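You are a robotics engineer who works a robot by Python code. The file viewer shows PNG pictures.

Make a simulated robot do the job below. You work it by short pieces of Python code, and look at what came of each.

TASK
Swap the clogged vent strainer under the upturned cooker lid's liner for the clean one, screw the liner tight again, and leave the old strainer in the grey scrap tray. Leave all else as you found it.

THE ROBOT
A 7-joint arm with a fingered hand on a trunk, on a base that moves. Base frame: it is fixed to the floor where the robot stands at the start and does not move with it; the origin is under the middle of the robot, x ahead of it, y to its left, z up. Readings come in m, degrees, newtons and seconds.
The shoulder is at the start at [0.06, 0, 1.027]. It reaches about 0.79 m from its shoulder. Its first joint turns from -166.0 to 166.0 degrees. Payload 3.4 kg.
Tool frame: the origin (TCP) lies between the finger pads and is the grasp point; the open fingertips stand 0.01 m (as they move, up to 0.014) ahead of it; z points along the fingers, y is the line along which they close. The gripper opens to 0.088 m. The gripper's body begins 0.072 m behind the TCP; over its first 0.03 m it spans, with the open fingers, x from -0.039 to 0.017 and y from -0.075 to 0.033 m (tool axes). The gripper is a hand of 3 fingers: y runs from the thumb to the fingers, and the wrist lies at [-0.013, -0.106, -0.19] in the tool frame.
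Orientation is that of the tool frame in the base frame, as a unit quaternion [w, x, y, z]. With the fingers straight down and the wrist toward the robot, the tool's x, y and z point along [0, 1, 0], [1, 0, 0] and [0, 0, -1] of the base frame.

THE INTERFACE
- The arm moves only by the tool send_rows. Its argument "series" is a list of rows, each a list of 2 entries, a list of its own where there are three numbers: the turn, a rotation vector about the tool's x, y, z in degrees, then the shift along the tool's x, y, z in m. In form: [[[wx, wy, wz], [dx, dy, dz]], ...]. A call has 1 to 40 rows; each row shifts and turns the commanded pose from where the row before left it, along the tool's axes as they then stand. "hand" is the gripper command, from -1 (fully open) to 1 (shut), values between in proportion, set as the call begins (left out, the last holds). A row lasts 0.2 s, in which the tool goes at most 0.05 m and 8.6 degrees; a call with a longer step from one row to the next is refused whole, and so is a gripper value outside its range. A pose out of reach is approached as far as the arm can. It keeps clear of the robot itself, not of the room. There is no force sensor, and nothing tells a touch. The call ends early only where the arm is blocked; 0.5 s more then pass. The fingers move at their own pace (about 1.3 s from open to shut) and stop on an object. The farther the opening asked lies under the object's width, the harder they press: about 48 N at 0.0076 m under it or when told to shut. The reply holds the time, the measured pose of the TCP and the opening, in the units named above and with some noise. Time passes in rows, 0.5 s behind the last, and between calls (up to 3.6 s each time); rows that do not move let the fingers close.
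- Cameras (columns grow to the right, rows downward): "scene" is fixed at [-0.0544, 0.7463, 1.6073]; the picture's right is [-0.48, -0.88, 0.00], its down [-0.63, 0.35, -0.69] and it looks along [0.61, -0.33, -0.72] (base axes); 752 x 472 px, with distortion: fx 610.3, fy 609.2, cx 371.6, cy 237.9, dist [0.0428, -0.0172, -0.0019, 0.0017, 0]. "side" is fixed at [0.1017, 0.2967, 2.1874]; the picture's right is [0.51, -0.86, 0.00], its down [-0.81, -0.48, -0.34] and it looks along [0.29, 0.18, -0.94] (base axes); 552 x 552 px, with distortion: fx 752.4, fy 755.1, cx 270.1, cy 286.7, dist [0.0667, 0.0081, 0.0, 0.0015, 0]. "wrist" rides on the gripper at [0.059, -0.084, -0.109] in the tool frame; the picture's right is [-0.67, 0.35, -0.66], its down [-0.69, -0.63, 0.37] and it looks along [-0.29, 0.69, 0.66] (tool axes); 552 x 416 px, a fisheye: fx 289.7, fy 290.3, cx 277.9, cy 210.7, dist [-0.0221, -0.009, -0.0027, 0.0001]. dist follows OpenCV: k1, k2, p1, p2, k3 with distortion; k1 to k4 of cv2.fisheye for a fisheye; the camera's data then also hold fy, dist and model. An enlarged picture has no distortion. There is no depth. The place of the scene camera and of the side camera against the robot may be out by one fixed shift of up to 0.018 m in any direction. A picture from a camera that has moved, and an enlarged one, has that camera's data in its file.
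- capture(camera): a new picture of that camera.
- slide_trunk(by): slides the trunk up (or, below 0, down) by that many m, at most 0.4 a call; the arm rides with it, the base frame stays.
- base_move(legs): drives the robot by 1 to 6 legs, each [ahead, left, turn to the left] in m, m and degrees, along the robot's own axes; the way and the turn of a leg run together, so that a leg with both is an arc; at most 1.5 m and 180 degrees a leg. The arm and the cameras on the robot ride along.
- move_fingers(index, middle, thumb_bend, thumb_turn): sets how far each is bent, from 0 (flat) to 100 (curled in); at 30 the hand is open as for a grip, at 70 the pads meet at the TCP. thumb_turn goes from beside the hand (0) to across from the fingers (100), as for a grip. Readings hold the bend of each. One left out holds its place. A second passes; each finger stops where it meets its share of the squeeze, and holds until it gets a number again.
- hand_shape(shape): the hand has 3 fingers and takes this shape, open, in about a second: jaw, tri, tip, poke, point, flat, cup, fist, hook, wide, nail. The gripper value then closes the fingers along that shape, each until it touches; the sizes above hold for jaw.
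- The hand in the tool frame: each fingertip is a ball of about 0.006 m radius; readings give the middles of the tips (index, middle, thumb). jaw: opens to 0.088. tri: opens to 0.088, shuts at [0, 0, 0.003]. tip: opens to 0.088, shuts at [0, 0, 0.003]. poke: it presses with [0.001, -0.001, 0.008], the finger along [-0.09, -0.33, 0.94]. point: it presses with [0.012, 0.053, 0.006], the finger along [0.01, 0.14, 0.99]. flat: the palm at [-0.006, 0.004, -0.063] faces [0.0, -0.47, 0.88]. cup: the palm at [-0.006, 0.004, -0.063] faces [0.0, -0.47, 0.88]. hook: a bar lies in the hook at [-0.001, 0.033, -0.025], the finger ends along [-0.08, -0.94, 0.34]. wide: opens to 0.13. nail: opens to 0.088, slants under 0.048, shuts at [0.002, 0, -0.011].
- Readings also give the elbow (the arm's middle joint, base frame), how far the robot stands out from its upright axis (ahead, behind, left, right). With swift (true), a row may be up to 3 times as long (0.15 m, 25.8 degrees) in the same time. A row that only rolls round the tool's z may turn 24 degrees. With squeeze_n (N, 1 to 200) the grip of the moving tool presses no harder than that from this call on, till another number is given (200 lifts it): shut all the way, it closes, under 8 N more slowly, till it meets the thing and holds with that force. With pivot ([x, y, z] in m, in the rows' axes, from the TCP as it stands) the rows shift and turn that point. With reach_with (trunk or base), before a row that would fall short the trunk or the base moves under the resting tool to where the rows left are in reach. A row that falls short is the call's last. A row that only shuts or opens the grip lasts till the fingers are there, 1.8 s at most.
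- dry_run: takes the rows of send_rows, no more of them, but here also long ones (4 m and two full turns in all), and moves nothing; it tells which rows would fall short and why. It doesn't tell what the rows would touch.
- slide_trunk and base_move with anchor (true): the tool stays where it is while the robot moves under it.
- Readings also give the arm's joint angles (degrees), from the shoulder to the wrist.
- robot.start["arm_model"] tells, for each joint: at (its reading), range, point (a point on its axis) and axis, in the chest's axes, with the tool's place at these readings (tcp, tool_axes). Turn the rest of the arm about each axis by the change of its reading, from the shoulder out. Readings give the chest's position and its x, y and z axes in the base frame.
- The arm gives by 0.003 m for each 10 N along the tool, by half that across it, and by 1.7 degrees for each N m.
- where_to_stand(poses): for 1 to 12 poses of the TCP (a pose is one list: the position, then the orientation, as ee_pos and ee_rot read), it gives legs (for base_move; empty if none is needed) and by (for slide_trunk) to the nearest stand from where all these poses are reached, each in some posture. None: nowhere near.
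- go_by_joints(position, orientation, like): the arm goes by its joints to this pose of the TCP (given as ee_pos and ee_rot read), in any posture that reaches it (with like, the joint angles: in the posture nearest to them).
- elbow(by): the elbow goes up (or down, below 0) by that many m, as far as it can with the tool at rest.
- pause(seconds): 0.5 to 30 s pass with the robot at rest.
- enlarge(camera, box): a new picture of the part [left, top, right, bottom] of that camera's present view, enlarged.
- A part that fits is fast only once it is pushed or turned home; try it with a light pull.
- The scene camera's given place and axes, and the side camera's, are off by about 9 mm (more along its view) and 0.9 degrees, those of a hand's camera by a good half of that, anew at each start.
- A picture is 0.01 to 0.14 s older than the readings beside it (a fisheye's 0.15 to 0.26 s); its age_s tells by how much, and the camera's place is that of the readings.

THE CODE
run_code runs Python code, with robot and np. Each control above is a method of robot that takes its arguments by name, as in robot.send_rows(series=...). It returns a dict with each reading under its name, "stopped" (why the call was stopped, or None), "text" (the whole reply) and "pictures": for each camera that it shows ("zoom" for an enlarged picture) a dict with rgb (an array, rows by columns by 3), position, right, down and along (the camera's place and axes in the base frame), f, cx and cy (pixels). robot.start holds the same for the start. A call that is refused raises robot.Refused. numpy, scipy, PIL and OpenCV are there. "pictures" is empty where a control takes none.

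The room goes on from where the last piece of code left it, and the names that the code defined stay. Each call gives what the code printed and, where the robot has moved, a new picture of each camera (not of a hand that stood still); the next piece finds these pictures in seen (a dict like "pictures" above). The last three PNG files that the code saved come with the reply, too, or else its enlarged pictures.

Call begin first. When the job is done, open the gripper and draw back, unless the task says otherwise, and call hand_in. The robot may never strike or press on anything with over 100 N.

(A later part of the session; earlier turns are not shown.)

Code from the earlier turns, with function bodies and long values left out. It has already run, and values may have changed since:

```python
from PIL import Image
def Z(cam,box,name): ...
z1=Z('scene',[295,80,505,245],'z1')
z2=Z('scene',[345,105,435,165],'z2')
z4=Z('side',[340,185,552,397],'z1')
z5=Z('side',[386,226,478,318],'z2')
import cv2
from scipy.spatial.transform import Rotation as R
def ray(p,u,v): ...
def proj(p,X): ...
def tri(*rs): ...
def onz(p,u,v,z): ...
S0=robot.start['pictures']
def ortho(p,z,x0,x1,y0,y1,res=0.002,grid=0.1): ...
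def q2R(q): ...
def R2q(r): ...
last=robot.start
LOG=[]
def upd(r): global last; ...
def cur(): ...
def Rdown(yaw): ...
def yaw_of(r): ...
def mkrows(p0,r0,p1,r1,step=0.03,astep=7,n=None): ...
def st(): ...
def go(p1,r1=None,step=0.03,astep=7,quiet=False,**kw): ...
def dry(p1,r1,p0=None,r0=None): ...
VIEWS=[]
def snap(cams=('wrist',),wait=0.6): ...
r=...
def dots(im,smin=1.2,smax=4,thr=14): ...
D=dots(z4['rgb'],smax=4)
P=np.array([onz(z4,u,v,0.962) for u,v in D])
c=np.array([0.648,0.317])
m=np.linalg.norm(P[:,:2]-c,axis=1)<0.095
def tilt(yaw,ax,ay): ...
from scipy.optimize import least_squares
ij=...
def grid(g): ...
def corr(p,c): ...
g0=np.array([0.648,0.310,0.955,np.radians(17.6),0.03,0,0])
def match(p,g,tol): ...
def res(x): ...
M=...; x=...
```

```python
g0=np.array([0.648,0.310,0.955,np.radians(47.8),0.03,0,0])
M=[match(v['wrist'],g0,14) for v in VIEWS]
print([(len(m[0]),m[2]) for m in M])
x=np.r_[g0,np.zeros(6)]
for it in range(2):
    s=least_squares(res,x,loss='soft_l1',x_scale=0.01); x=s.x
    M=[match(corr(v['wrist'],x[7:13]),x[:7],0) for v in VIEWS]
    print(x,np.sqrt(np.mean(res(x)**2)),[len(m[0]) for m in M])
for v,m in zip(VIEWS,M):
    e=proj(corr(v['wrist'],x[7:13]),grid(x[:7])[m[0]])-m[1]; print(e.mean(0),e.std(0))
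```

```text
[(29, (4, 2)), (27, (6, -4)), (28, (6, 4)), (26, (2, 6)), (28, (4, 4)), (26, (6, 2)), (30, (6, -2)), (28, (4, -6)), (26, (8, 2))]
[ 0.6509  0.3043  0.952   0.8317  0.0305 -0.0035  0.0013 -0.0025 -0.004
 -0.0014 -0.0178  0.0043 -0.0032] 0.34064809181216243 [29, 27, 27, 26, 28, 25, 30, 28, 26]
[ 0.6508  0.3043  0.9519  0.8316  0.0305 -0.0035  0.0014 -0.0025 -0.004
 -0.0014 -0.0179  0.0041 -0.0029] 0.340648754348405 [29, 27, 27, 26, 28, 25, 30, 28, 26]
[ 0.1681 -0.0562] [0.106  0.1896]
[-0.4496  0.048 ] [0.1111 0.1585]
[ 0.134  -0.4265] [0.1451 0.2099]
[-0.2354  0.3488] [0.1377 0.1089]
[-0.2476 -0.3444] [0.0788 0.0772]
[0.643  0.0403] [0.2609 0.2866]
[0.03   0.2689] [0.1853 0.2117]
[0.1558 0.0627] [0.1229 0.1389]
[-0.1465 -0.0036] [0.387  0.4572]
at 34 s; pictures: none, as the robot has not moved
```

```python
CW=x[7:13].copy(); G=x[:7].copy()
def camR(p):
    A=np.stack([p['right'],p['down'],p['along']],1); return R.from_matrix(A)
ts=np.array([v['r'].inv().apply(v['wrist']['position']-v['p']) for v in VIEWS]); print(ts, ts.mean(0))
rs=R.concatenate([v['r'].inv()*camR(v['wrist']) for v in VIEWS]); Rtc=rs.mean(); print(np.degrees((Rtc.inv()*rs).as_rotvec())); print(Rtc.as_matrix().T)
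ttc=ts.mean(0)
def tcp_from_cam(p):
    r=camR(p)*Rtc.inv(); return np.array(p['position'])-r.apply(ttc), r
for v in VIEWS:
    p,r=tcp_from_cam(v['wrist']); print(p,p-v['p'],'%.2f'%yaw_of(r),r.apply([0,0,1]))
w=corr(VIEWS[-1]['wrist'],CW); p,r=tcp_from_cam(VIEWS[-1]['wrist'])
print(proj(w,r.apply(last['fingertips'])+p))
zz=robot.enlarge(camera='wrist',box=[150,170,350,390])['pictures']['zoom']
print({a:b for a,b in zz.items() if a!='rgb'},zz['rgb'].shape)
```

```text
[[ 0.059  -0.0831 -0.1094]
 [ 0.0579 -0.0826 -0.1119]
 [ 0.0589 -0.0831 -0.1098]
 [ 0.0605 -0.0844 -0.1093]
 [ 0.0583 -0.0843 -0.1114]
 [ 0.0598 -0.0847 -0.1105]
 [ 0.0592 -0.0831 -0.1097]
 [ 0.0593 -0.0846 -0.1096]
 [ 0.0589 -0.0833 -0.1098]] [ 0.0591 -0.0837 -0.1101]
[[-0.0454 -0.0932  0.0135]
 [-0.1001 -0.0488  0.0256]
 [ 0.0369  0.0334  0.0146]
 [ 0.1617  0.0674  0.1194]
 [-0.0336 -0.0474 -0.0666]
 [-0.1126 -0.0567 -0.0315]
 [ 0.0519  0.1791 -0.0479]
 [-0.0879  0.0314  0.1267]
 [ 0.1292 -0.0652 -0.1538]]
[[-0.6701  0.3482 -0.6555]
 [-0.6852 -0.6297  0.366 ]
 [-0.2853  0.6945  0.6605]]
[0.6011 0.2916 1.1009] [ 0.0004  0.0001 -0.0009] 17.56 [-0.0002 -0.0008 -1.    ]
[0.6545 0.3082 1.0709] [-0.0002 -0.0015  0.0016] -40.01 [-0.0011  0.0012 -1.    ]
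[0.6547 0.3079 1.0704] [ 0.0007  0.     -0.0003] 17.00 [ 0.0037  0.0007 -1.    ]
[0.6564 0.3104 1.0698] [-0.0016  0.0001 -0.0006] 75.07 [ 0.0012  0.0034 -1.    ]
[0.628  0.2893 1.1289] [-0.     -0.0013  0.0009] 50.32 [ 0.2155  0.2664 -0.9395]
[0.5994 0.2999 1.0905] [-0.0014  0.0002 -0.0002] 13.87 [ 0.3232  0.3631 -0.8739]
[0.639  0.3302 1.1318] [ 0.0007 -0.0004  0.0001] -18.47 [ 0.0715 -0.3015 -0.9508]
[0.6303 0.3287 1.059 ] [-0.0003  0.001  -0.0006] -65.19 [ 0.0034 -0.0032 -1.    ]
[0.6506 0.3097 1.0351] [ 0.0006  0.     -0.0004] -0.19 [-0.0015 -0.0018 -1.    ]
[[294.9232 204.1914]
 [307.9445 217.7309]
 [232.4726 353.5386]]
{'position': array([0.5673, 0.3693, 1.1453]), 'right': array([ 0.3469, -0.6701,  0.6562]), 'down': array([-0.6325, -0.6837, -0.3639]), 'along': array([ 0.6925, -0.2888, -0.661 ]), 'f': 584.3, 'cx': 354.1, 'cy': 88.7, 'age_s': 0.229} (552, 552, 3)
at 34 s; pictures: 085_zoom.png
```

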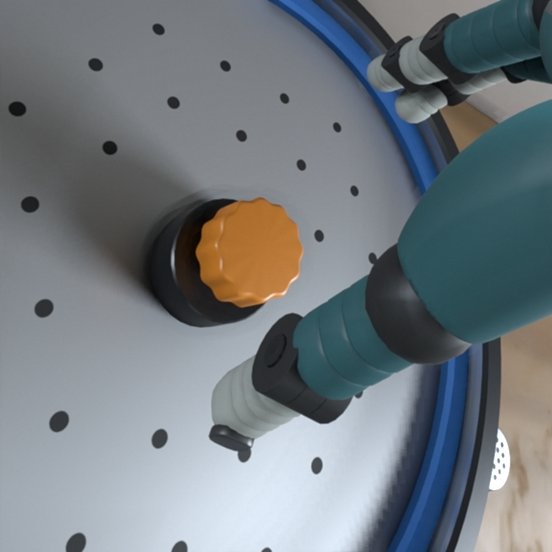

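```python
def matchz(p,g,tol,smax=4,step=2,sig=4):
    D=dots(p['rgb'],smax=smax); U=proj(p,grid(g))
    best=None
    for dx in range(-tol,tol+1,step):
        for dy in range(-tol,tol+1,step):
            d=np.linalg.norm(U[:,None]+[dx,dy]-D[None],axis=2); s=np.exp(-(d.min(1)/sig)**2).sum()
            if best is None or s>best[0]: best=(s,d,dx,dy)
    d=best[1]; k=d.min(1)<sig*1.8
    return np.nonzero(k)[0],D[d.argmin(1)[k]],best[2:]
CC={'wrist':CW}
for nm,zp in [('scene',z1),('side',z4)]:
    m=matchz(zp,G,90)
    f=lambda c: np.r_[(proj(corr(zp,c),grid(G)[m[0]])-m[1]).ravel()/0.2,c[:3]/0.012,c[3:]/0.012]
    s=least_squares(f,np.zeros(6),loss='soft_l1',x_scale=0.01); CC[nm]=s.x
    print(nm,len(m[0]),m[2],s.x,np.std(f(s.x)[:-6])*0.2)
def C(p,nm): return corr(p,CC[nm])
print('nut top',tri(ray(C(z2,'scene'),381,172),ray(C(z5,'side'),287,257),ray(C(zz,'wrist'),258,251)))
s_,d_=C(S0['scene'],'scene'),C(S0['side'],'side')
print('tray', tri(ray(s_,250,313),ray(d_,225,272)), tri(ray(s_,300,355),ray(d_,212,327)), tri(ray(s_,232,412),ray(d_,148,314)))
print('board',tri(ray(C(z1,'scene'),350,466),ray(C(z4,'side'),35,378)))
print('strainer top',tri(ray(C(z1,'scene'),613,119),ray(C(S0['wrist'],'wrist'),200,111),ray(C(VIEWS[0]['wrist'],'wrist'),296,384)))
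def circ(c,r,n=72):
    a=np.linspace(0,2*np.pi,n); return np.c_[c[0]+r*np.cos(a),c[1]+r*np.sin(a),np.full(n,c[2])]
def overlay(p,curves,name=None,scale=1,pts=None):
    im=np.ascontiguousarray(cv2.resize(p['rgb'],None,fx=scale,fy=scale,interpolation=cv2.INTER_CUBIC))
    cols=[(0,255,0),(255,0,255),(0,255,255),(255,255,0),(255,0,0),(255,255,255)]
    for i,cv in enumerate(curves):
        u=(proj(p,cv)+0.5)*scale-0.5
        for a in u[::1]: cv2.circle(im,(int(round(a[0])),int(round(a[1]))),0,cols[i%6],-1)
    if pts is not None:
        for a in (proj(p,pts)+0.5)*scale-0.5: cv2.drawMarker(im,(int(round(a[0])),int(round(a[1]))),(255,0,0),cv2.MARKER_CROSS,9,1)
    if name: Image.fromarray(im).save(name+'.png')
    return im
cx,cy=G[:2]
cs=[circ([cx,cy,0.9895],0.0155),circ([cx,cy,0.976],0.0155),circ([cx,cy,0.968],0.0185),circ([cx,cy,0.952],0.0185)]
overlay(C(z2,'scene'),cs,'a');overlay(C(z5,'side'),cs,'b');overlay(C(zz,'wrist'),cs,'c',1.5);
```

```text
scene 20 (-64, -2) [ 0.0178  0.0005 -0.007  -0.0013  0.0171  0.0146] 0.5182736442302704
side 30 (6, 6) [-0.015   0.0033 -0.0296  0.0053  0.0037 -0.0008] 0.04297409393751215
nut top (array([0.6364, 0.3036, 1.011 ]), [0.011536380283080239, 0.002667527163901149, 0.01050055475157984])
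tray (array([0.4737, 0.6264, 0.9154]), [0.007340924502463033, 0.007340924502463156]) (array([0.3738, 0.5928, 0.9142]), [0.0045590264484970085, 0.0045590264484973424]) (array([0.333 , 0.7016, 0.9268]), [0.004031737154639852, 0.004031737154639761])
board (array([0.5033, 0.3731, 0.8983]), [0.005607771429141241, 0.00560777142914126])
strainer top (array([0.6866, 0.0566, 0.8958]), [0.012189771039521893, 0.002420987070516253, 0.011325602319823443])
at 34 s; pictures: a.png, b.png, c.png
```

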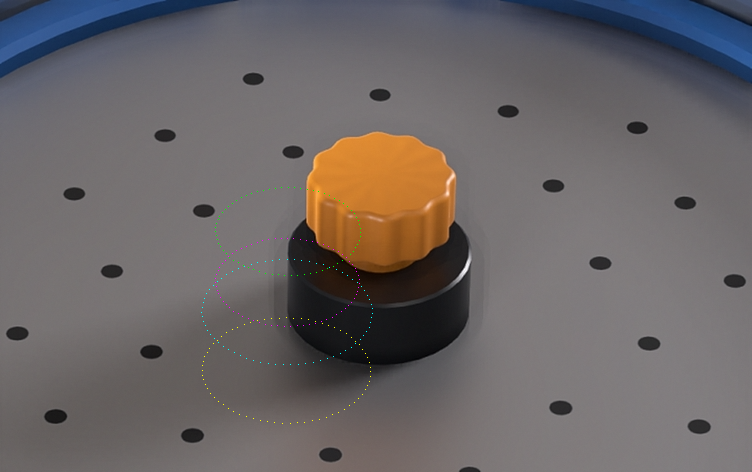

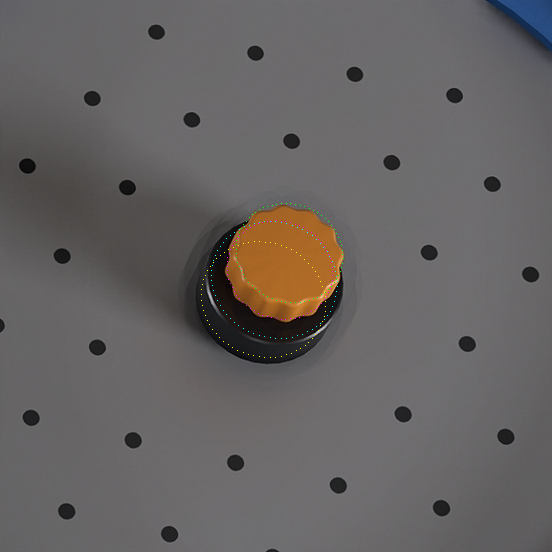

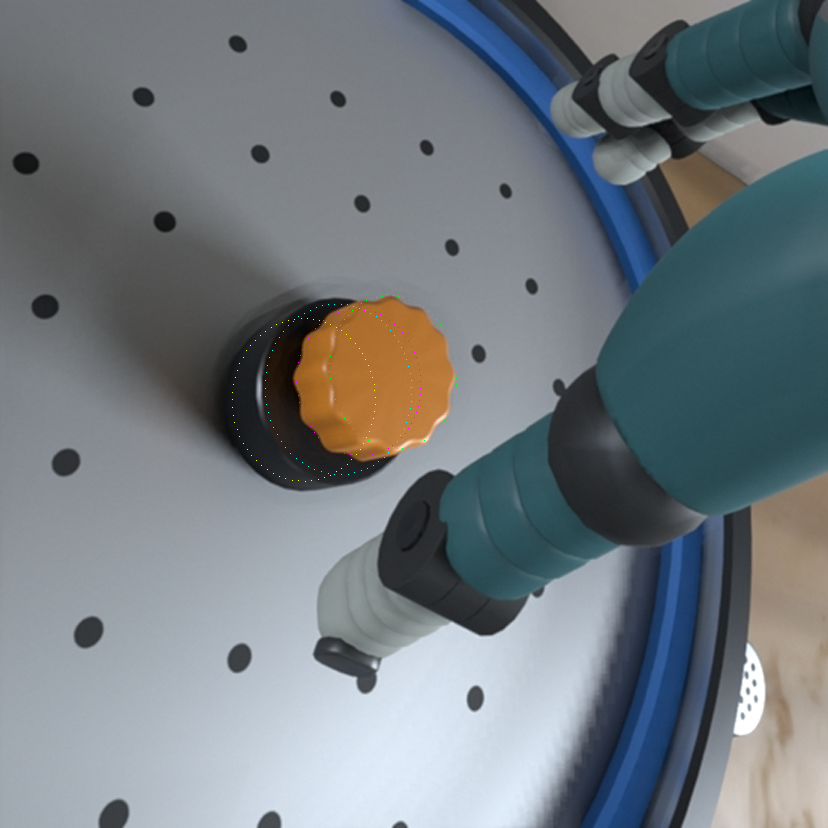

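```python
f=lambda c: np.r_[(proj(corr(z2,c),[cx,cy,0.9895])[0]-[381,172])/0.5,c[:3]/0.012,c[3:]/0.012]
c0=least_squares(f,np.zeros(6),x_scale=0.01).x
m=matchz(corr(z1,c0),G,10)
f=lambda c: np.r_[(proj(corr(z1,c),grid(G)[m[0]])-m[1]).ravel()/0.2,c[:3]/0.012,c[3:]/0.012]
s=least_squares(f,c0,loss='soft_l1',x_scale=0.01); CC['scene']=s.x
print(len(m[0]),m[2],s.x,np.std(f(s.x)[:-6])*0.2)
print('nut top',tri(ray(C(z2,'scene'),381,172),ray(C(z5,'side'),287,257),ray(C(zz,'wrist'),258,251)))
s_,d_=C(S0['scene'],'scene'),C(S0['side'],'side')
print('tray', tri(ray(s_,250,313),ray(d_,225,272)), tri(ray(s_,300,355),ray(d_,212,327)), tri(ray(s_,232,412),ray(d_,148,314)))
print('board',tri(ray(C(z1,'scene'),350,466),ray(C(z4,'side'),35,378)))
print('strainer top',tri(ray(C(z1,'scene'),613,119),ray(C(S0['wrist'],'wrist'),200,111),ray(C(VIEWS[0]['wrist'],'wrist'),296,384)))
cs=[circ([cx,cy,0.9895],0.016),circ([cx,cy,0.975],0.016),circ([cx,cy,0.968],0.020),circ([cx,cy,0.952],0.020)]
overlay(C(z2,'scene'),cs,'a',1.5);
cs=[circ([cx,cy,0.97],0.14,300),circ([cx,cy,0.958],0.122,300),circ([cx,cy,0.952],0.11,300)]
overlay(C(z1,'scene'),cs,'b',1.5);overlay(C(z4,'side'),cs,'c',1.5);
```

```text
29 (0, -2) [-0.0034  0.0166 -0.0222 -0.0012  0.0172  0.0147] 0.0511940648282065
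nut top (array([0.6494, 0.3047, 0.9889]), [0.0006918966840321399, 0.000499138436209447, 0.0006923965998436885])
tray (array([0.4929, 0.6436, 0.8697]), [0.0001418856592019719, 0.00014188565920206952]) (array([0.3897, 0.6082, 0.8653]), [0.001623507354071588, 0.0016235073540715596]) (array([0.3483, 0.7235, 0.8742]), [0.0028941191680542776, 0.002894119168054286])
board (array([0.521 , 0.3789, 0.8574]), [0.0001057246904051438, 0.00010572469040499943])
strainer top (array([0.6948, 0.0591, 0.8844]), [0.0008843912033394455, 0.0008604351326495592, 0.001328925001139625])
at 34 s; pictures: a.png, b.png, c.png
```

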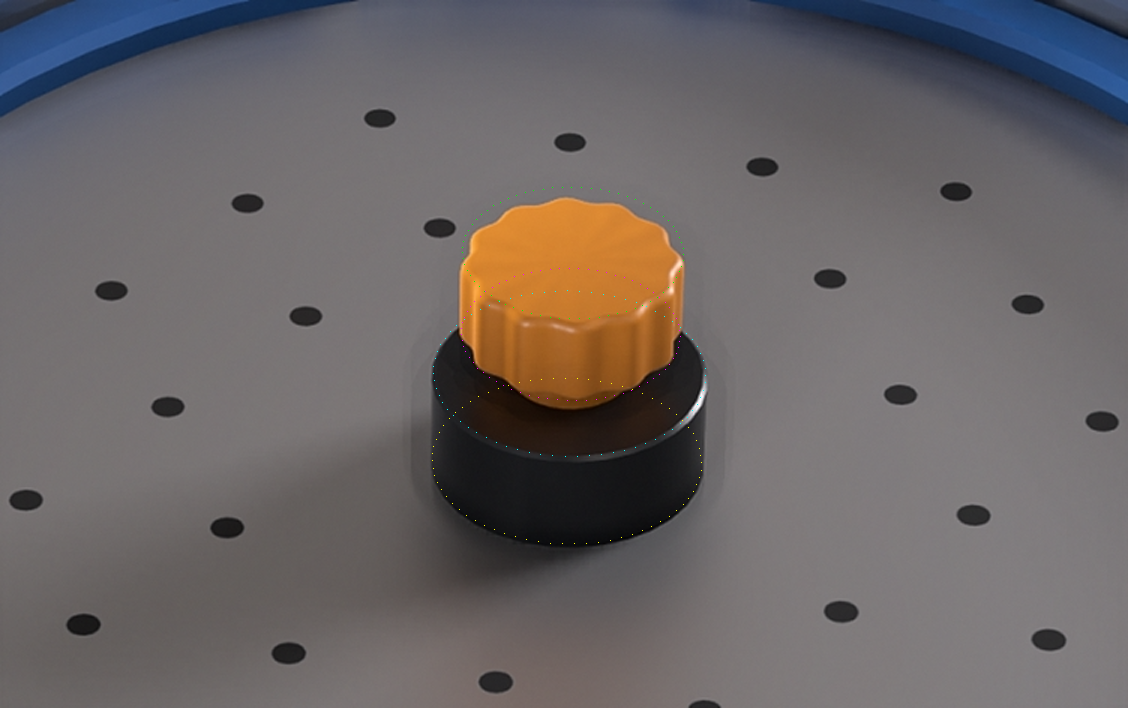

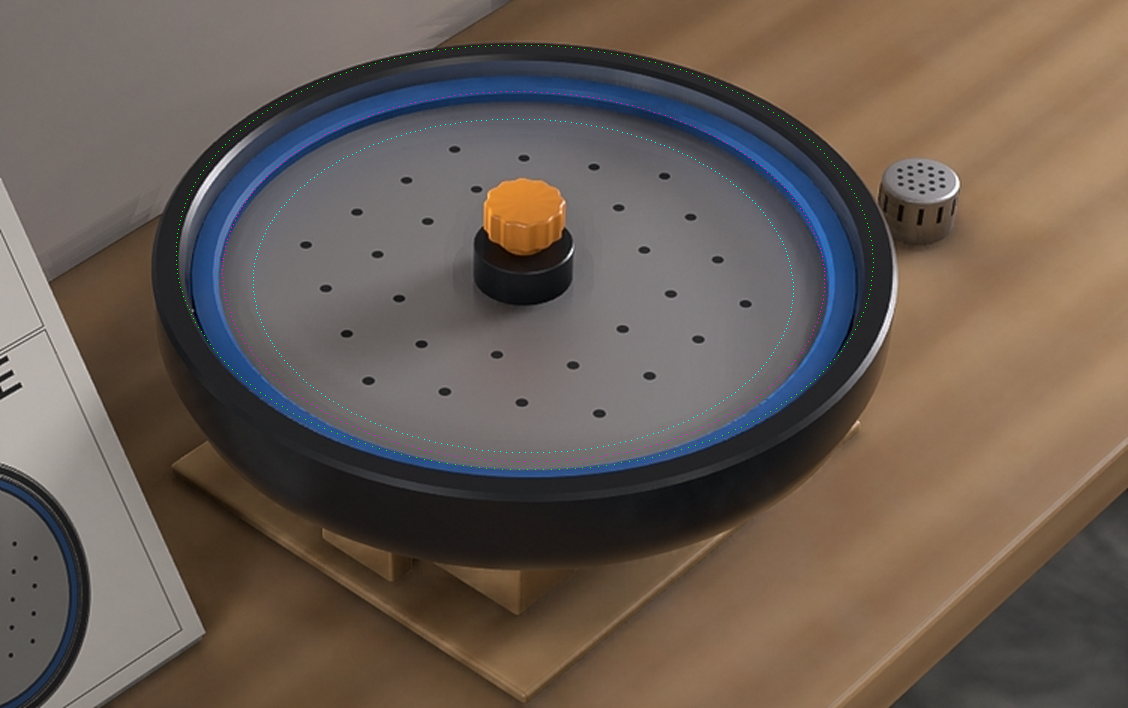

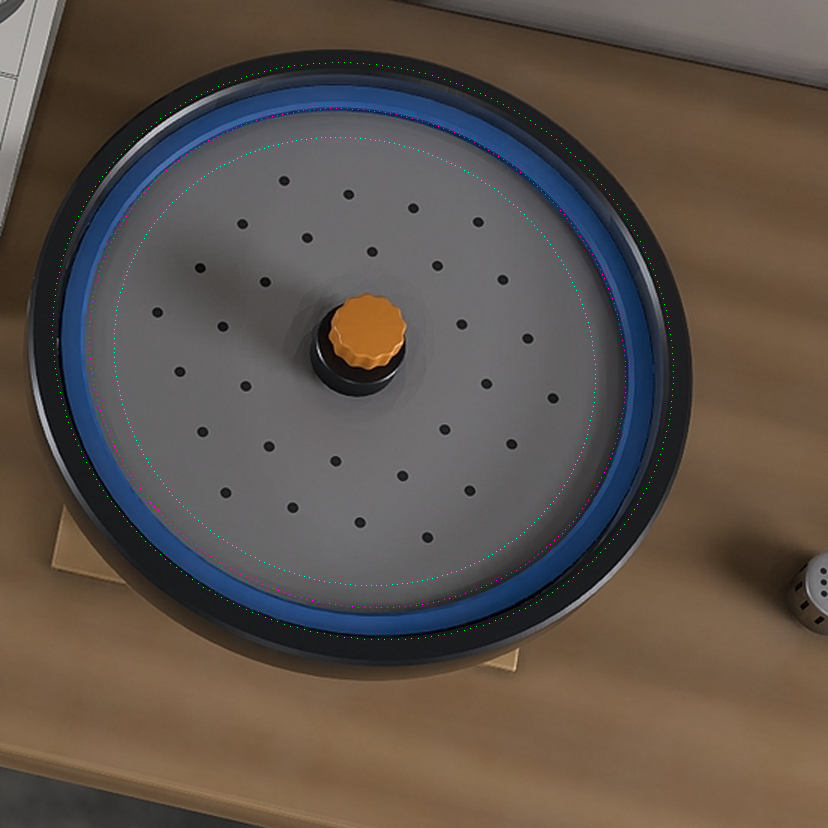

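```python
for nm,uv in [('disc1',(540,56)),('disc1 edge',(514,55)),('disc2',(604,73)),('disc2 edge',(576,72)),('bar',(463,62)),('bar2',(526,24)),('edge1',(400,306)),('edge2',(600,134)),('back',(380,84))]:
    print(nm,onz(s_,*uv,0.855))
go([0.62,0.30,1.14],17.5)
r=upd(robot.go_by_joints(position=[0.62,0.30,1.14],orientation=R2q(Rdown(17.5)),like=[0,0,0,98,0,45,0])); st()
Z0=[[0,0,0],[0,0,0]]
def grip(h,n=1,**kw):
    r=upd(robot.send_rows(series=[Z0]*n,hand=h,**kw)); return r
for shp in ['tri','jaw']:
    upd(robot.hand_shape(shape=shp))
    for h in [-1,-0.4,0,0.3,0.6]:
        grip(h); print(shp,h,last['gripper_width'],last['bend'],last['fingertips'])
    if shp=='tri':
        grip(0.25); Z('wrist',[170,150,370,350],'a')
grip(0.25); Z('wrist',[170,150,370,350],'b'); Z('scene',[340,0,480,90],'c');
```

```text
disc1 [ 0.87   -0.2457  0.855 ]
disc1 edge [ 0.9048 -0.1958  0.855 ]
disc2 [ 0.7384 -0.321   0.855 ]
disc2 edge [ 0.7738 -0.2696  0.855 ]
bar [ 0.9401 -0.0727  0.855 ]
bar2 [ 1.0092 -0.3183  0.855 ]
edge1 [0.4011 0.4346 0.855 ]
edge2 [ 0.5726 -0.1485  0.855 ]
back [0.9568 0.1439 0.855 ]
t 36.4 p [0.6217 0.3015 1.1391] yaw 17.7 z [-0.0032  0.0024 -1.    ] w 0.0878 bend [30.0, 30.0, 30.0, 97.0] J [100.6, -17.7, 84.9, 95.3, 30.8, 51.7, -21.9]
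t 39.3 p [0.6197 0.3006 1.1405] yaw 17.4 z [-0.0016  0.0012 -1.    ] w 0.0878 bend [30.0, 30.0, 30.0, 97.0] J [29.5, 0.1, 27.5, 95.8, 1.5, 47.2, -2.5]
tri -1 0.0865 [31.0, 30.0, 30.0, 97.0] [[0.0072, 0.0492, 0.0023], [-0.0067, 0.05, 0.0028], [-0.0003, -0.0513, 0.0012]]
tri -0.4 0.0603 [42.0, 42.0, 43.0, 99.0] [[0.0069, 0.0378, 0.0043], [-0.0068, 0.0361, 0.0028], [0.0003, -0.0359, 0.0021]]
tri 0 0.043 [50.0, 51.0, 50.0, 100.0] [[0.0073, 0.0268, 0.0031], [-0.0067, 0.0289, 0.0029], [-0.0008, -0.0275, 0.0021]]
tri 0.3 0.0302 [56.0, 56.0, 56.0, 100.0] [[0.0075, 0.0205, 0.005], [-0.0072, 0.0209, 0.0025], [0.0006, -0.0209, 0.0018]]
tri 0.6 0.0152 [68.0, 67.0, 64.0, 100.0] [[0.0069, 0.0099, 0.0022], [-0.0069, 0.0108, 0.0021], [0.0004, -0.0071, 0.0006]]
jaw -1 0.0811 [30.0, 30.0, 36.0, 98.0] [[0.0048, 0.0489, 0.0018], [-0.0093, 0.0499, 0.0032], [-0.0002, -0.0487, 0.0012]]
jaw -0.4 0.0595 [43.0, 42.0, 44.0, 99.0] [[0.0052, 0.0361, 0.0027], [-0.0093, 0.0371, 0.0034], [0.0001, -0.0354, 0.0018]]
jaw 0 0.0431 [51.0, 50.0, 50.0, 100.0] [[0.006, 0.0265, 0.003], [-0.009, 0.0282, 0.0026], [-0.0002, -0.028, 0.0016]]
jaw 0.3 0.0313 [57.0, 56.0, 55.0, 100.0] [[0.0056, 0.0205, 0.0023], [-0.009, 0.021, 0.0042], [-0.0002, -0.0223, 0.0017]]
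jaw 0.6 0.0162 [63.0, 62.0, 63.0, 100.0] [[0.0054, 0.014, 0.0029], [-0.0086, 0.014, 0.0036], [0.0002, -0.015, 0.003]]
at 53 s; pictures: scene, wrist, side, a.png, b.png, c.png
```

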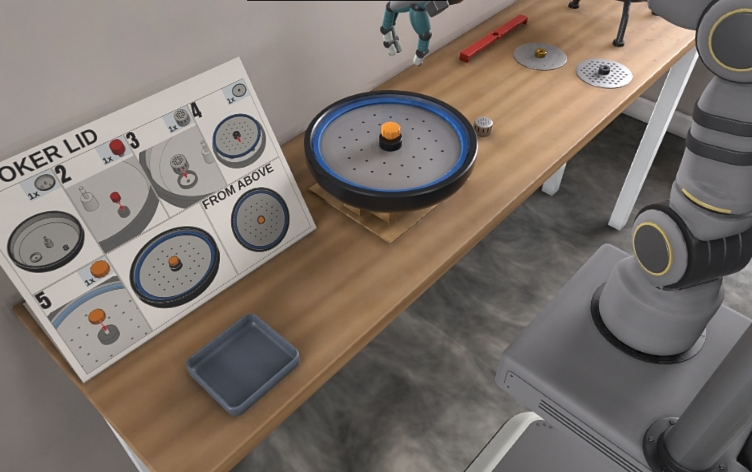

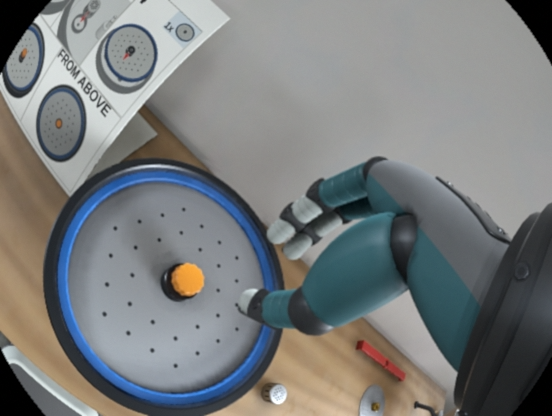

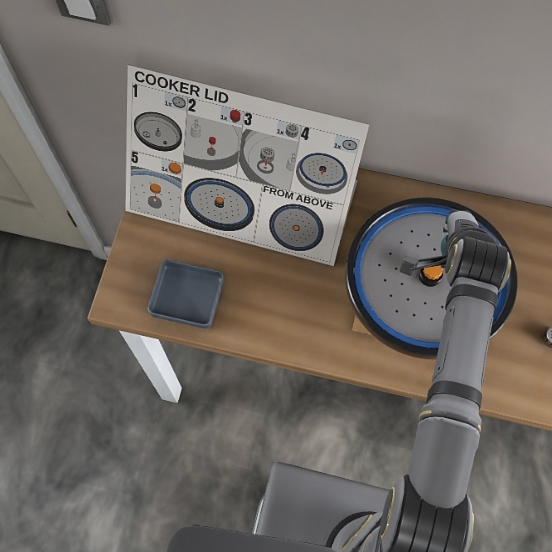

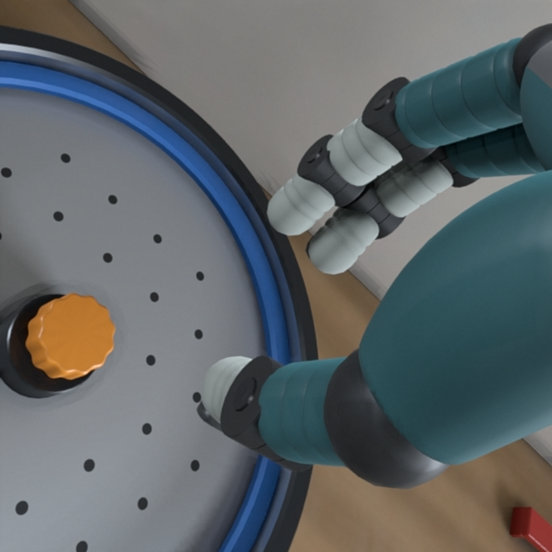

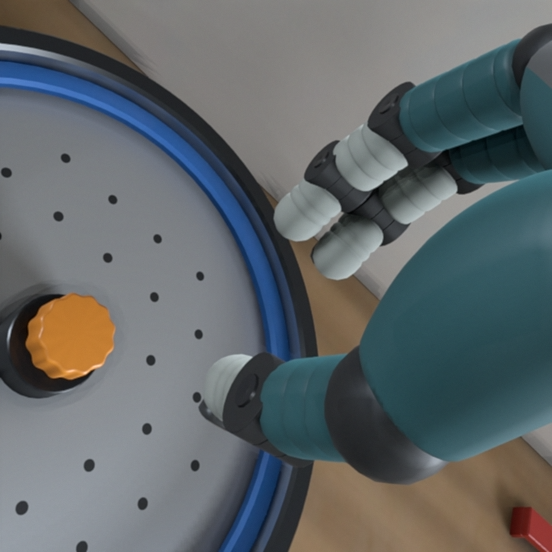

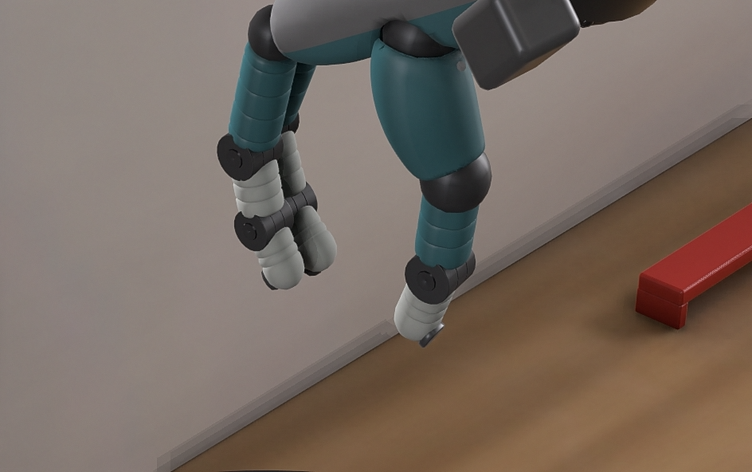

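```python
def tcp():
    return tcp_from_cam(robot.capture(camera='wrist')['pictures']['wrist'])
def mv(p1,r1=None,step=0.03,astep=7,frm=None,**kw):
    p0,r0=frm if frm is not None else tcp()
    if r1 is None: r1=r0
    elif not isinstance(r1,R): r1=Rdown(r1)
    rows=mkrows(p0,r0,p1,r1,step,astep)
    for i in range(0,len(rows),40):
        r=upd(robot.send_rows(series=rows[i:i+40],**kw))
        if r.get('stopped'): break
    return r
def st2(tag=''):
    p,r=tcp(); print(tag,'t %.1f'%last['time_s'],'P',p,'yaw %.1f'%yaw_of(r),'z',r.apply([0,0,1]),'w',last['gripper_width'],'J',last['joint angles']); return p,r
def fine(p1,yaw,tol=0.0005,n=3,**kw):
    r1=yaw if isinstance(yaw,R) else Rdown(yaw)
    for i in range(n):
        p,r=tcp()
        if np.linalg.norm(p-p1)<tol and np.degrees((r.inv()*r1).magnitude())<0.25: break
        rr=mv(p1,r1,frm=(p,r),**kw)
        if rr.get('stopped'): break
        upd(robot.pause(seconds=0.5))
    return st2('fine')
NUT=np.array([0.6503,0.3045,0.989])
upd(robot.hand_shape(shape='tri')); grip(-0.3)
mv([NUT[0],NUT[1],1.06],-55); st2()
fine(np.array([NUT[0],NUT[1],1.015]),-55)
print(last['text'])
print(robot.dry_run(series=[[[0,0,0],[0,0,0.03]]]+[[[0,0,-8],[0,0,0]]]*22)['text'])
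```

```text
t 58.4 P [0.6518 0.3046 1.059 ] yaw -54.6 z [ 0.0017  0.0042 -1.    ] w 0.0575 J [5.7, 25.7, 23.7, 79.7, -47.8, 79.6, 98.6]
fine t 62.2 P [0.6492 0.3043 1.0167] yaw -54.7 z [-0.0015 -0.004  -1.    ] w 0.0575 J [4.9, 27.6, 22.3, 85.0, -49.6, 74.7, 103.5]
time_s: 62.2
ee_pos: [0.6491, 0.3042, 1.0165]
ee_rot: [0.002, 0.953, 0.303, -0.001]
gripper_width: 0.0575
shape: tri
bend: [44.0, 44.0, 44.0, 99.0]
fingertips: [[0.0071, 0.0337, 0.0032], [-0.0076, 0.0344, 0.0028], [0.0003, -0.0354, 0.0032]]
joint angles: [4.9, 27.6, 22.3, 85.0, -49.6, 74.7, 103.5]
elbow: [0.33, 0.2097, 1.2834]
trunk travel left (down, up): [-0.54, 0.05]
robot x, y, heading: [0.1288, 0.1418, 18.0]
stands out: [0.585, 0.26, 0.278, 0.265]
chest position: [0.1309, 0.1458, 1.0667]
chest axes: [[0.9534, 0.3017, 0.0001], [-0.3017, 0.9534, -0.0006], [-0.0003, 0.0006, 1.0]]
every row is in reach
fingertips at the last pose, as now bent (base frame): [[0.625, 0.33, 0.983], [0.637, 0.337, 0.983], [0.667, 0.275, 0.983]]
at 62 s; pictures: scene, wrist, side
```

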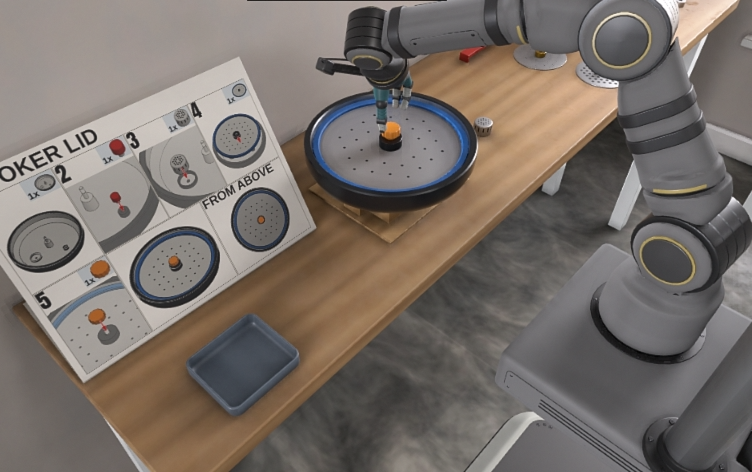

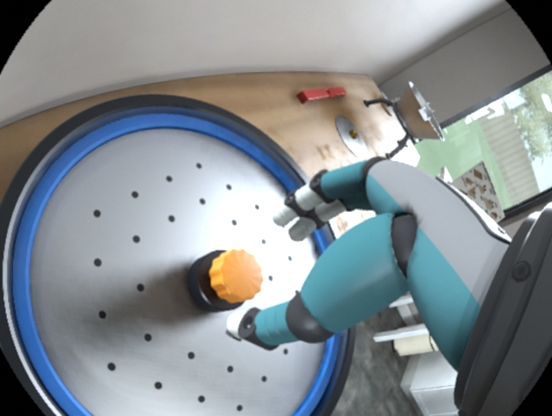

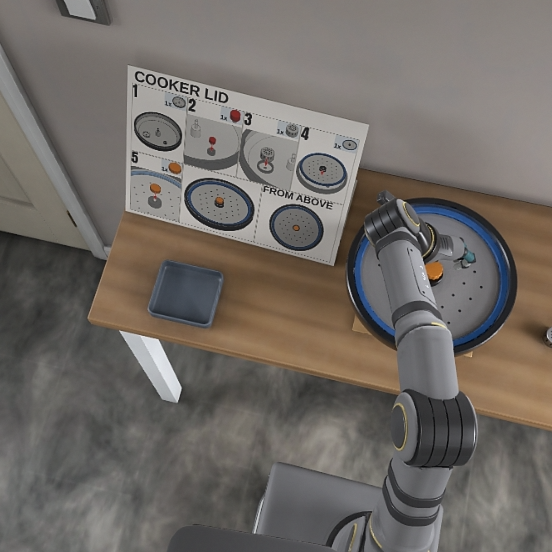

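```python
def tcp_grid(g=None,pw=None):
    g=G if g is None else g
    if pw is None: pw=robot.capture(camera='wrist')['pictures']['wrist']
    w=C(pw,'wrist'); m=match(w,g,2)
    f=lambda c: np.r_[(proj(corr(w,c),grid(g)[m[0]])-m[1]).ravel()/0.15,c[:3]/0.002,c[3:]/0.003]
    c=least_squares(f,np.zeros(6),loss='soft_l1',x_scale=0.01).x
    w2=corr(w,c)
    p,r=tcp_from_cam(pw)
    dR=camR(w2)*camR(w).inv()
    p2=w2['position']+dR.apply(p-w['position'])
    return p2,dR*r,p,len(m[0])
for l in LOG[-8:]: print(l['time_s'],l['ee_pos'],l['ee_rot'])
def rep(tag=''):
    p2,r2,p,n=tcp_grid(); print(tag,'grid',p2,'cam',p,'ee',cur()[0],n,'yaw %.2f'%yaw_of(r2),r2.apply([0,0,1]))
def wshift(d,n=1,**kw):
    p,r=cur(); dd=r.inv().apply(np.array(d,float))/n
    return upd(robot.send_rows(series=[[[0,0,0],[float(a) for a in dd]]]*n,**kw))
rep('start')
for d in [(0.001,0,0),(0.001,0,0),(0,0,-0.001),(0,0,-0.001),(0,0,-0.003),(0,0,0),(-0.001,0,0),(0,0.001,0)]:
    wshift(d); upd(robot.pause(seconds=0.5)); rep(str(d))
```

```text
55.6 [0.6197, 0.3008, 1.1405] [-0.001, 0.591, 0.807, 0.0]
58.4 [0.6502, 0.3053, 1.0596] [-0.001, 0.953, 0.302, 0.002]
59.3 [0.6478, 0.304, 1.0153] [0.001, 0.954, 0.299, -0.002]
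59.8 [0.6478, 0.3039, 1.0155] [0.001, 0.954, 0.299, -0.001]
60.3 [0.6485, 0.305, 1.0147] [-0.001, 0.954, 0.3, 0.001]
60.8 [0.6485, 0.305, 1.0147] [-0.002, 0.954, 0.3, 0.001]
61.7 [0.6491, 0.3043, 1.0165] [0.002, 0.953, 0.303, -0.001]
62.2 [0.6491, 0.3042, 1.0165] [0.002, 0.953, 0.303, -0.001]
start grid [0.6486 0.3039 1.015 ] cam [0.6492 0.3043 1.0167] ee [0.6491 0.3042 1.0165] 26 yaw -54.71 [ 0.0019 -0.005  -1.    ]
(0.001, 0, 0) grid [0.6492 0.3041 1.0147] cam [0.6487 0.3041 1.0157] ee [0.6492 0.3053 1.0153] 26 yaw -54.70 [ 0.0019 -0.0051 -1.    ]
(0.001, 0, 0) grid [0.6498 0.3042 1.0153] cam [0.6505 0.305  1.016 ] ee [0.6505 0.3036 1.0167] 26 yaw -54.71 [ 0.0019 -0.0053 -1.    ]
(0, 0, -0.001) grid [0.6504 0.3043 1.014 ] cam [0.6505 0.3048 1.0147] ee [0.6505 0.3044 1.0165] 26 yaw -54.71 [ 0.0015 -0.0064 -1.    ]
(0, 0, -0.001) grid [0.651  0.3044 1.0127] cam [0.6522 0.306  1.0133] ee [0.6514 0.3041 1.0135] 26 yaw -54.71 [ 0.0014 -0.0061 -1.    ]
(0, 0, -0.003) grid [0.6502 0.3041 1.0093] cam [0.6514 0.3054 1.0104] ee [0.6506 0.3059 1.0097] 25 yaw -54.72 [ 0.0013 -0.0049 -1.    ]
(0, 0, 0) grid [0.6502 0.3041 1.0093] cam [0.6514 0.3054 1.0105] ee [0.6506 0.3059 1.0097] 25 yaw -54.72 [ 0.0014 -0.005  -1.    ]
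(-0.001, 0, 0) grid [0.6494 0.3038 1.009 ] cam [0.65   0.3049 1.0103] ee [0.65   0.3056 1.0101] 25 yaw -54.71 [ 0.0016 -0.0052 -1.    ]
(0, 0.001, 0) grid [0.6493 0.3057 1.0094] cam [0.6507 0.3061 1.0093] ee [0.6504 0.3059 1.0104] 25 yaw -54.73 [ 0.0016 -0.0054 -1.    ]
at 70 s; pictures: scene, wrist, side
```

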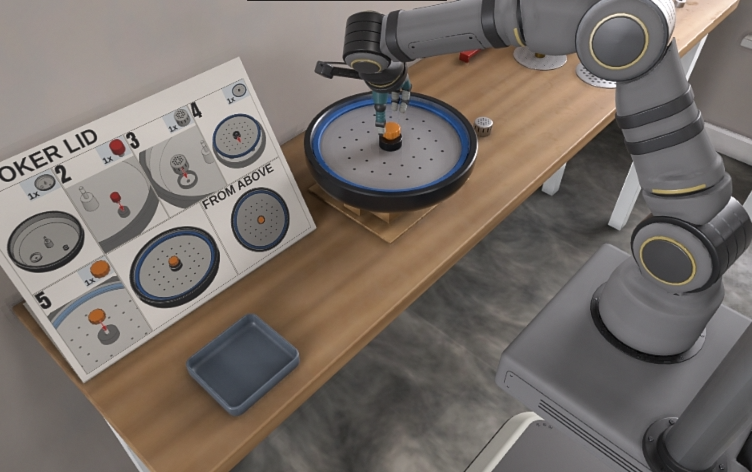

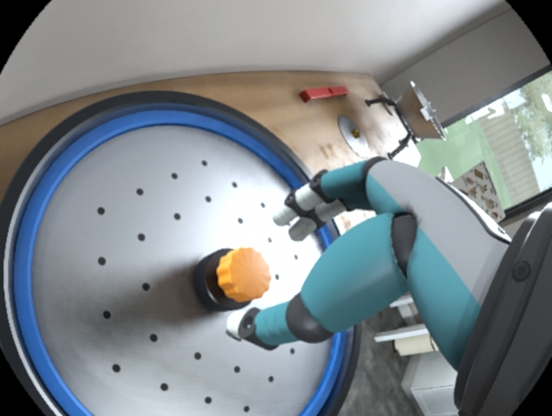

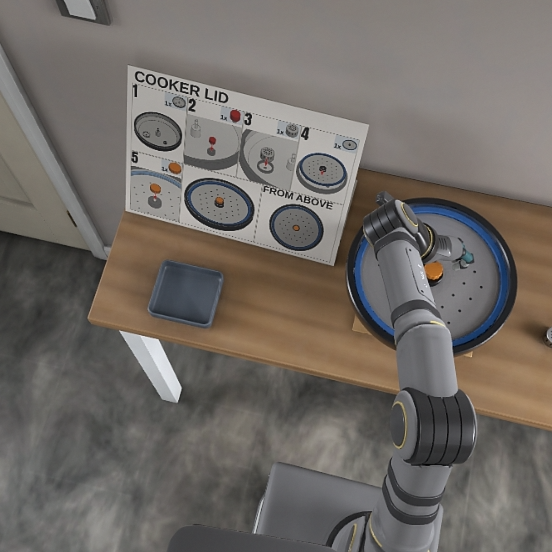

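```python
def gridcam(p,nm,g=None,smax=None):
    g=G if g is None else g
    w=C(p,nm)
    m=match(w,g,2) if 'dist' in p else matchz(w,g,6,smax=smax or 6)
    f=lambda c: np.r_[(proj(corr(w,c),grid(g)[m[0]])-m[1]).ravel()/0.15,c[:3]/0.002,c[3:]/0.003]
    return corr(w,least_squares(f,np.zeros(6),loss='soft_l1',x_scale=0.01).x)
def orange(im):
    f=im.astype(float); 
    return (f[...,0]-f[...,2])/(f[...,0]+f[...,2]+20)
def blob(p,X,score,thr,up=4,rad=40):
    u=proj(p,X)[0]; x0,y0=int(max(0,u[0]-rad)),int(max(0,u[1]-rad))
    sub=p['rgb'][y0:int(u[1]+rad),x0:int(u[0]+rad)]
    s=cv2.resize(score(sub).astype(np.float32),None,fx=up,fy=up,interpolation=cv2.INTER_CUBIC)
    m=(s>thr).astype(np.uint8); n,lab,stt,cen=cv2.connectedComponentsWithStats(m)
    k=1+np.argmax(stt[1:,4]); ys,xs=np.nonzero(lab==k)
    return np.c_[(xs+0.5)/up-0.5+x0,(ys+0.5)/up-0.5+y0]
ang=np.linspace(0,2*np.pi,24,endpoint=False); DIRS=np.c_[np.cos(ang),np.sin(ang)]
sc=lambda im: im[...,0].astype(float)-im[...,2]
obs=[]
for v in VIEWS:
    w=gridcam(v['wrist'],'wrist'); b=blob(w,NUT-[0,0,0.007],sc,70); obs.append((w,(b@DIRS.T).max(0)))
for p,nm in [(z2,'scene'),(z5,'side'),(zz,'wrist')]:
    w=gridcam(p,nm); b=blob(w,NUT-[0,0,0.007],sc,60,up=2,rad=110); obs.append((w,(b@DIRS.T).max(0)))
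def f(q):
    P=np.r_[circ([q[0],q[1],q[2]],q[4]),circ([q[0],q[1],q[3]],q[4])]
    return np.concatenate([(proj(w,P)@DIRS.T).max(0)-s for w,s in obs])
s=least_squares(f,[0.65,0.3045,0.989,0.975,0.016],loss='soft_l1',f_scale=0.5,x_scale=0.001); print(s.x,np.std(s.fun.reshape(len(obs),-1),axis=1))
NUT=s.x[:3].copy()
```

```text
[0.6511 0.3045 0.987  0.975  0.0159] [0.2258 0.5424 0.2685 0.3033 0.2459 1.1596 0.524  0.689  0.3874 1.7221
 0.6385 0.5941]
at 70 s; pictures: none, as the robot has not moved
```

```python
AX=np.array([0.651,0.3045])
p2,r2,_,_=tcp_grid(); CMD=[p2.copy(),r2]
def send(rows,**kw):
    for i in range(0,len(rows),40):
        ch=rows[i:i+40]
        r=upd(robot.send_rows(series=ch,**kw))
        if r.get('stopped'):
            print(r['text']); CMD[0],CMD[1]=cur(); return r
        for w,d in ch:
            CMD[0]=CMD[0]+CMD[1].apply(d); CMD[1]=CMD[1]*R.from_rotvec(np.radians(w))
    return r
def to(p1=None,r1=None,step=0.03,astep=7,**kw):
    p1=CMD[0] if p1 is None else np.array(p1,float)
    if r1 is None: r1=CMD[1]
    elif not isinstance(r1,R): r1=Rdown(r1)
    return send(mkrows(CMD[0],CMD[1],p1,r1,step,astep),**kw)
def by(d,step=0.01,**kw): return to(CMD[0]+np.array(d,float),step=step,**kw)
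def rest(s=0.5): upd(robot.pause(seconds=s))
def rep(tag='',g=True):
    s=''
    if g:
        p2,r2,p,n=tcp_grid(); s='grid %s n%d yaw %.1f z%s'%(p2,n,yaw_of(r2),r2.apply([0,0,1])[:2])
    else: p,r2=tcp(); s='yaw %.1f z%s'%(yaw_of(r2),r2.apply([0,0,1])[:2])
    print(tag,'t%.0f'%last['time_s'],'cmd',CMD[0],'%.1f'%yaw_of(CMD[1]),'meas',(p+cur()[0])/2,s,'w',last['gripper_width'])
to([*AX,1.0],-55,step=0.01); rest(); rep()
to([*AX,0.9845],-55,step=0.006); rest(); rep()
za=Z('wrist',[170,150,370,350],'a'); zb=Z('scene',[340,90,450,160],'b')
```

```text
t71 cmd [0.651  0.3045 1.    ] -55.0 meas [0.6523 0.3049 1.0015] grid [0.6512 0.3041 0.9998] n26 yaw -55.2 z[0.0061 0.0018] w 0.0575
 t73 cmd [0.651  0.3045 0.9845] -55.0 meas [0.6518 0.3043 0.9861] grid [0.6512 0.304  0.9837] n23 yaw -55.2 z[0.0066 0.0019] w 0.0575
at 73 s; pictures: scene, wrist, side, a.png, b.png
```

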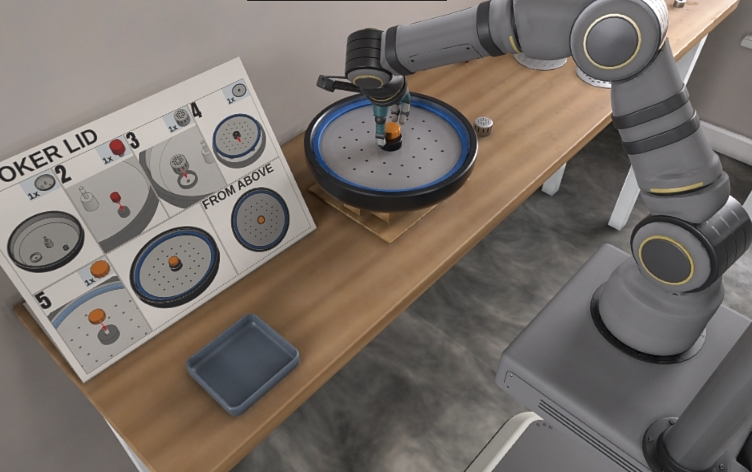

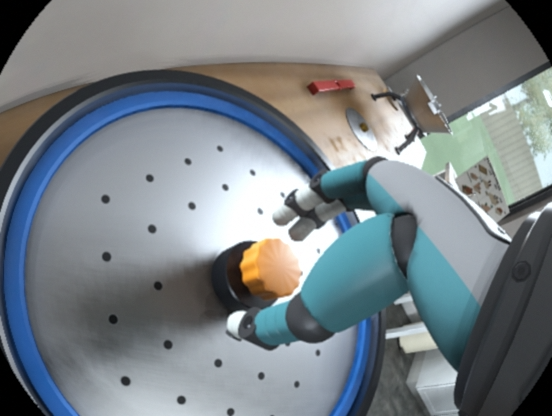

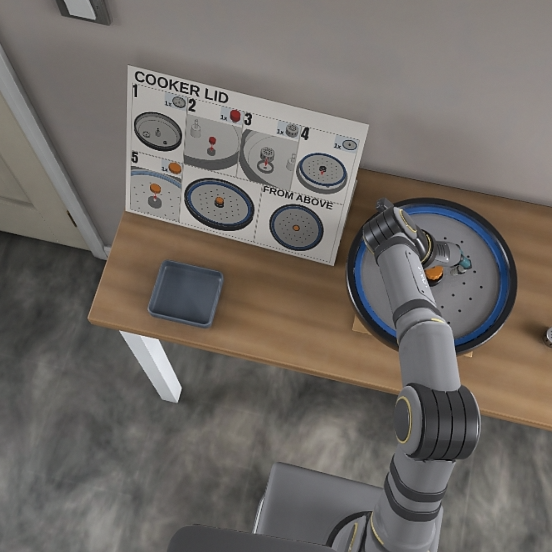

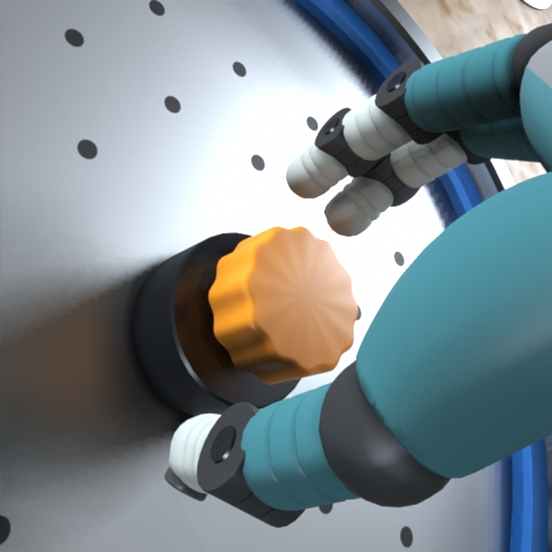

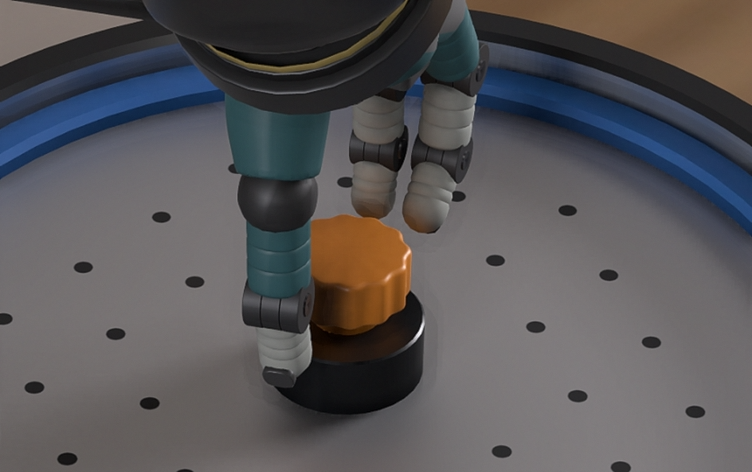

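```python
def liner_pose(g=None,cams=(('scene',[295,80,505,245]),('side',[340,185,552,397])),tol=8,free_z=False):
    g=G if g is None else g
    ob=[]
    for nm,box in cams:
        p=C(robot.enlarge(camera=nm,box=box)['pictures']['zoom'],nm)
        m=matchz(p,g,tol)
        if len(m[0])>4: ob.append((p,m))
    def f(d):
        return np.r_[np.concatenate([(proj(p,grid(g+np.r_[d[:4],0,d[4:6]])[m[0]])-m[1]).ravel() for p,m in ob]),d*1.0]
    s=least_squares(f,np.zeros(6),loss='soft_l1',f_scale=0.3,x_scale=0.001)
    d=s.x; print('liner shift mm',d[:3]*1000,'turn %.2f'%np.degrees(d[3]),'tilt',np.degrees(d[4:]),[len(m[0]) for p,m in ob],'rms %.2f'%np.std(s.fun))
    return g+np.r_[d[:4],0,d[4:6]]
grip(1,n=3,squeeze_n=35); rep('closed'); print(last['fingertips'])
liner_pose()
za=Z('wrist',[170,150,370,350],'a')
send([[[0,0,-3],[0,0,0]]]*8); rest(); rep('turned'); print(last['fingertips'])
liner_pose()
zb=Z('wrist',[170,150,370,350],'b'); zc=Z('scene',[340,90,450,160],'c')
```

```text
closed t76 cmd [0.651  0.3045 0.9845] -55.0 meas [0.6532 0.3072 0.9852] grid [0.6519 0.3044 0.9836] n17 yaw -55.3 z[0.0069 0.0017] w 0.0168
[[0.01, 0.0112, 0.0025], [-0.0113, 0.0162, 0.0032], [0.0025, -0.0153, 0.0016]]
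liner shift mm [-0.9998 -0.7343 -0.0374] turn -0.21 tilt [ 0.0469 -0.1031] [26, 10] rms 0.32
Traceback (most recent call last):
  File "code19", line 23, in rep
    p2,r2,p,n=tcp_grid(); s='grid %s n%d yaw %.1f z%s'%(p2,n,yaw_of(r2),r2.apply([0,0,1])[:2])
              ~~~~~~~~^^
  File "code17", line 7, in tcp_grid
    c=least_squares(f,np.zeros(6),loss='soft_l1',x_scale=0.01).x
      ~~~~~~~~~~~~~^^^^^^^^^^^^^^^^^^^^^^^^^^^^^^^^^^^^^^^^^^^
  File "code17", line 6, in <lambda>
    f=lambda c: np.r_[(proj(corr(w,c),grid(g)[m[0]])-m[1]).ravel()/0.15,c[:3]/0.002,c[3:]/0.003]
                       ~~~~^^^^^^^^^^^^^^^^^^^^^^^^^
  File "code4", line 22, in proj
    o,_=cv2.fisheye.projectPoints(c[None],np.zeros(3),np.zeros(3),K,np.array(p['dist'],float)); return o[0]
                                                                                                       ~^^^
TypeError: 'NoneType' object is not subscriptable
at 78 s; pictures: scene, wrist, side, a.png
```

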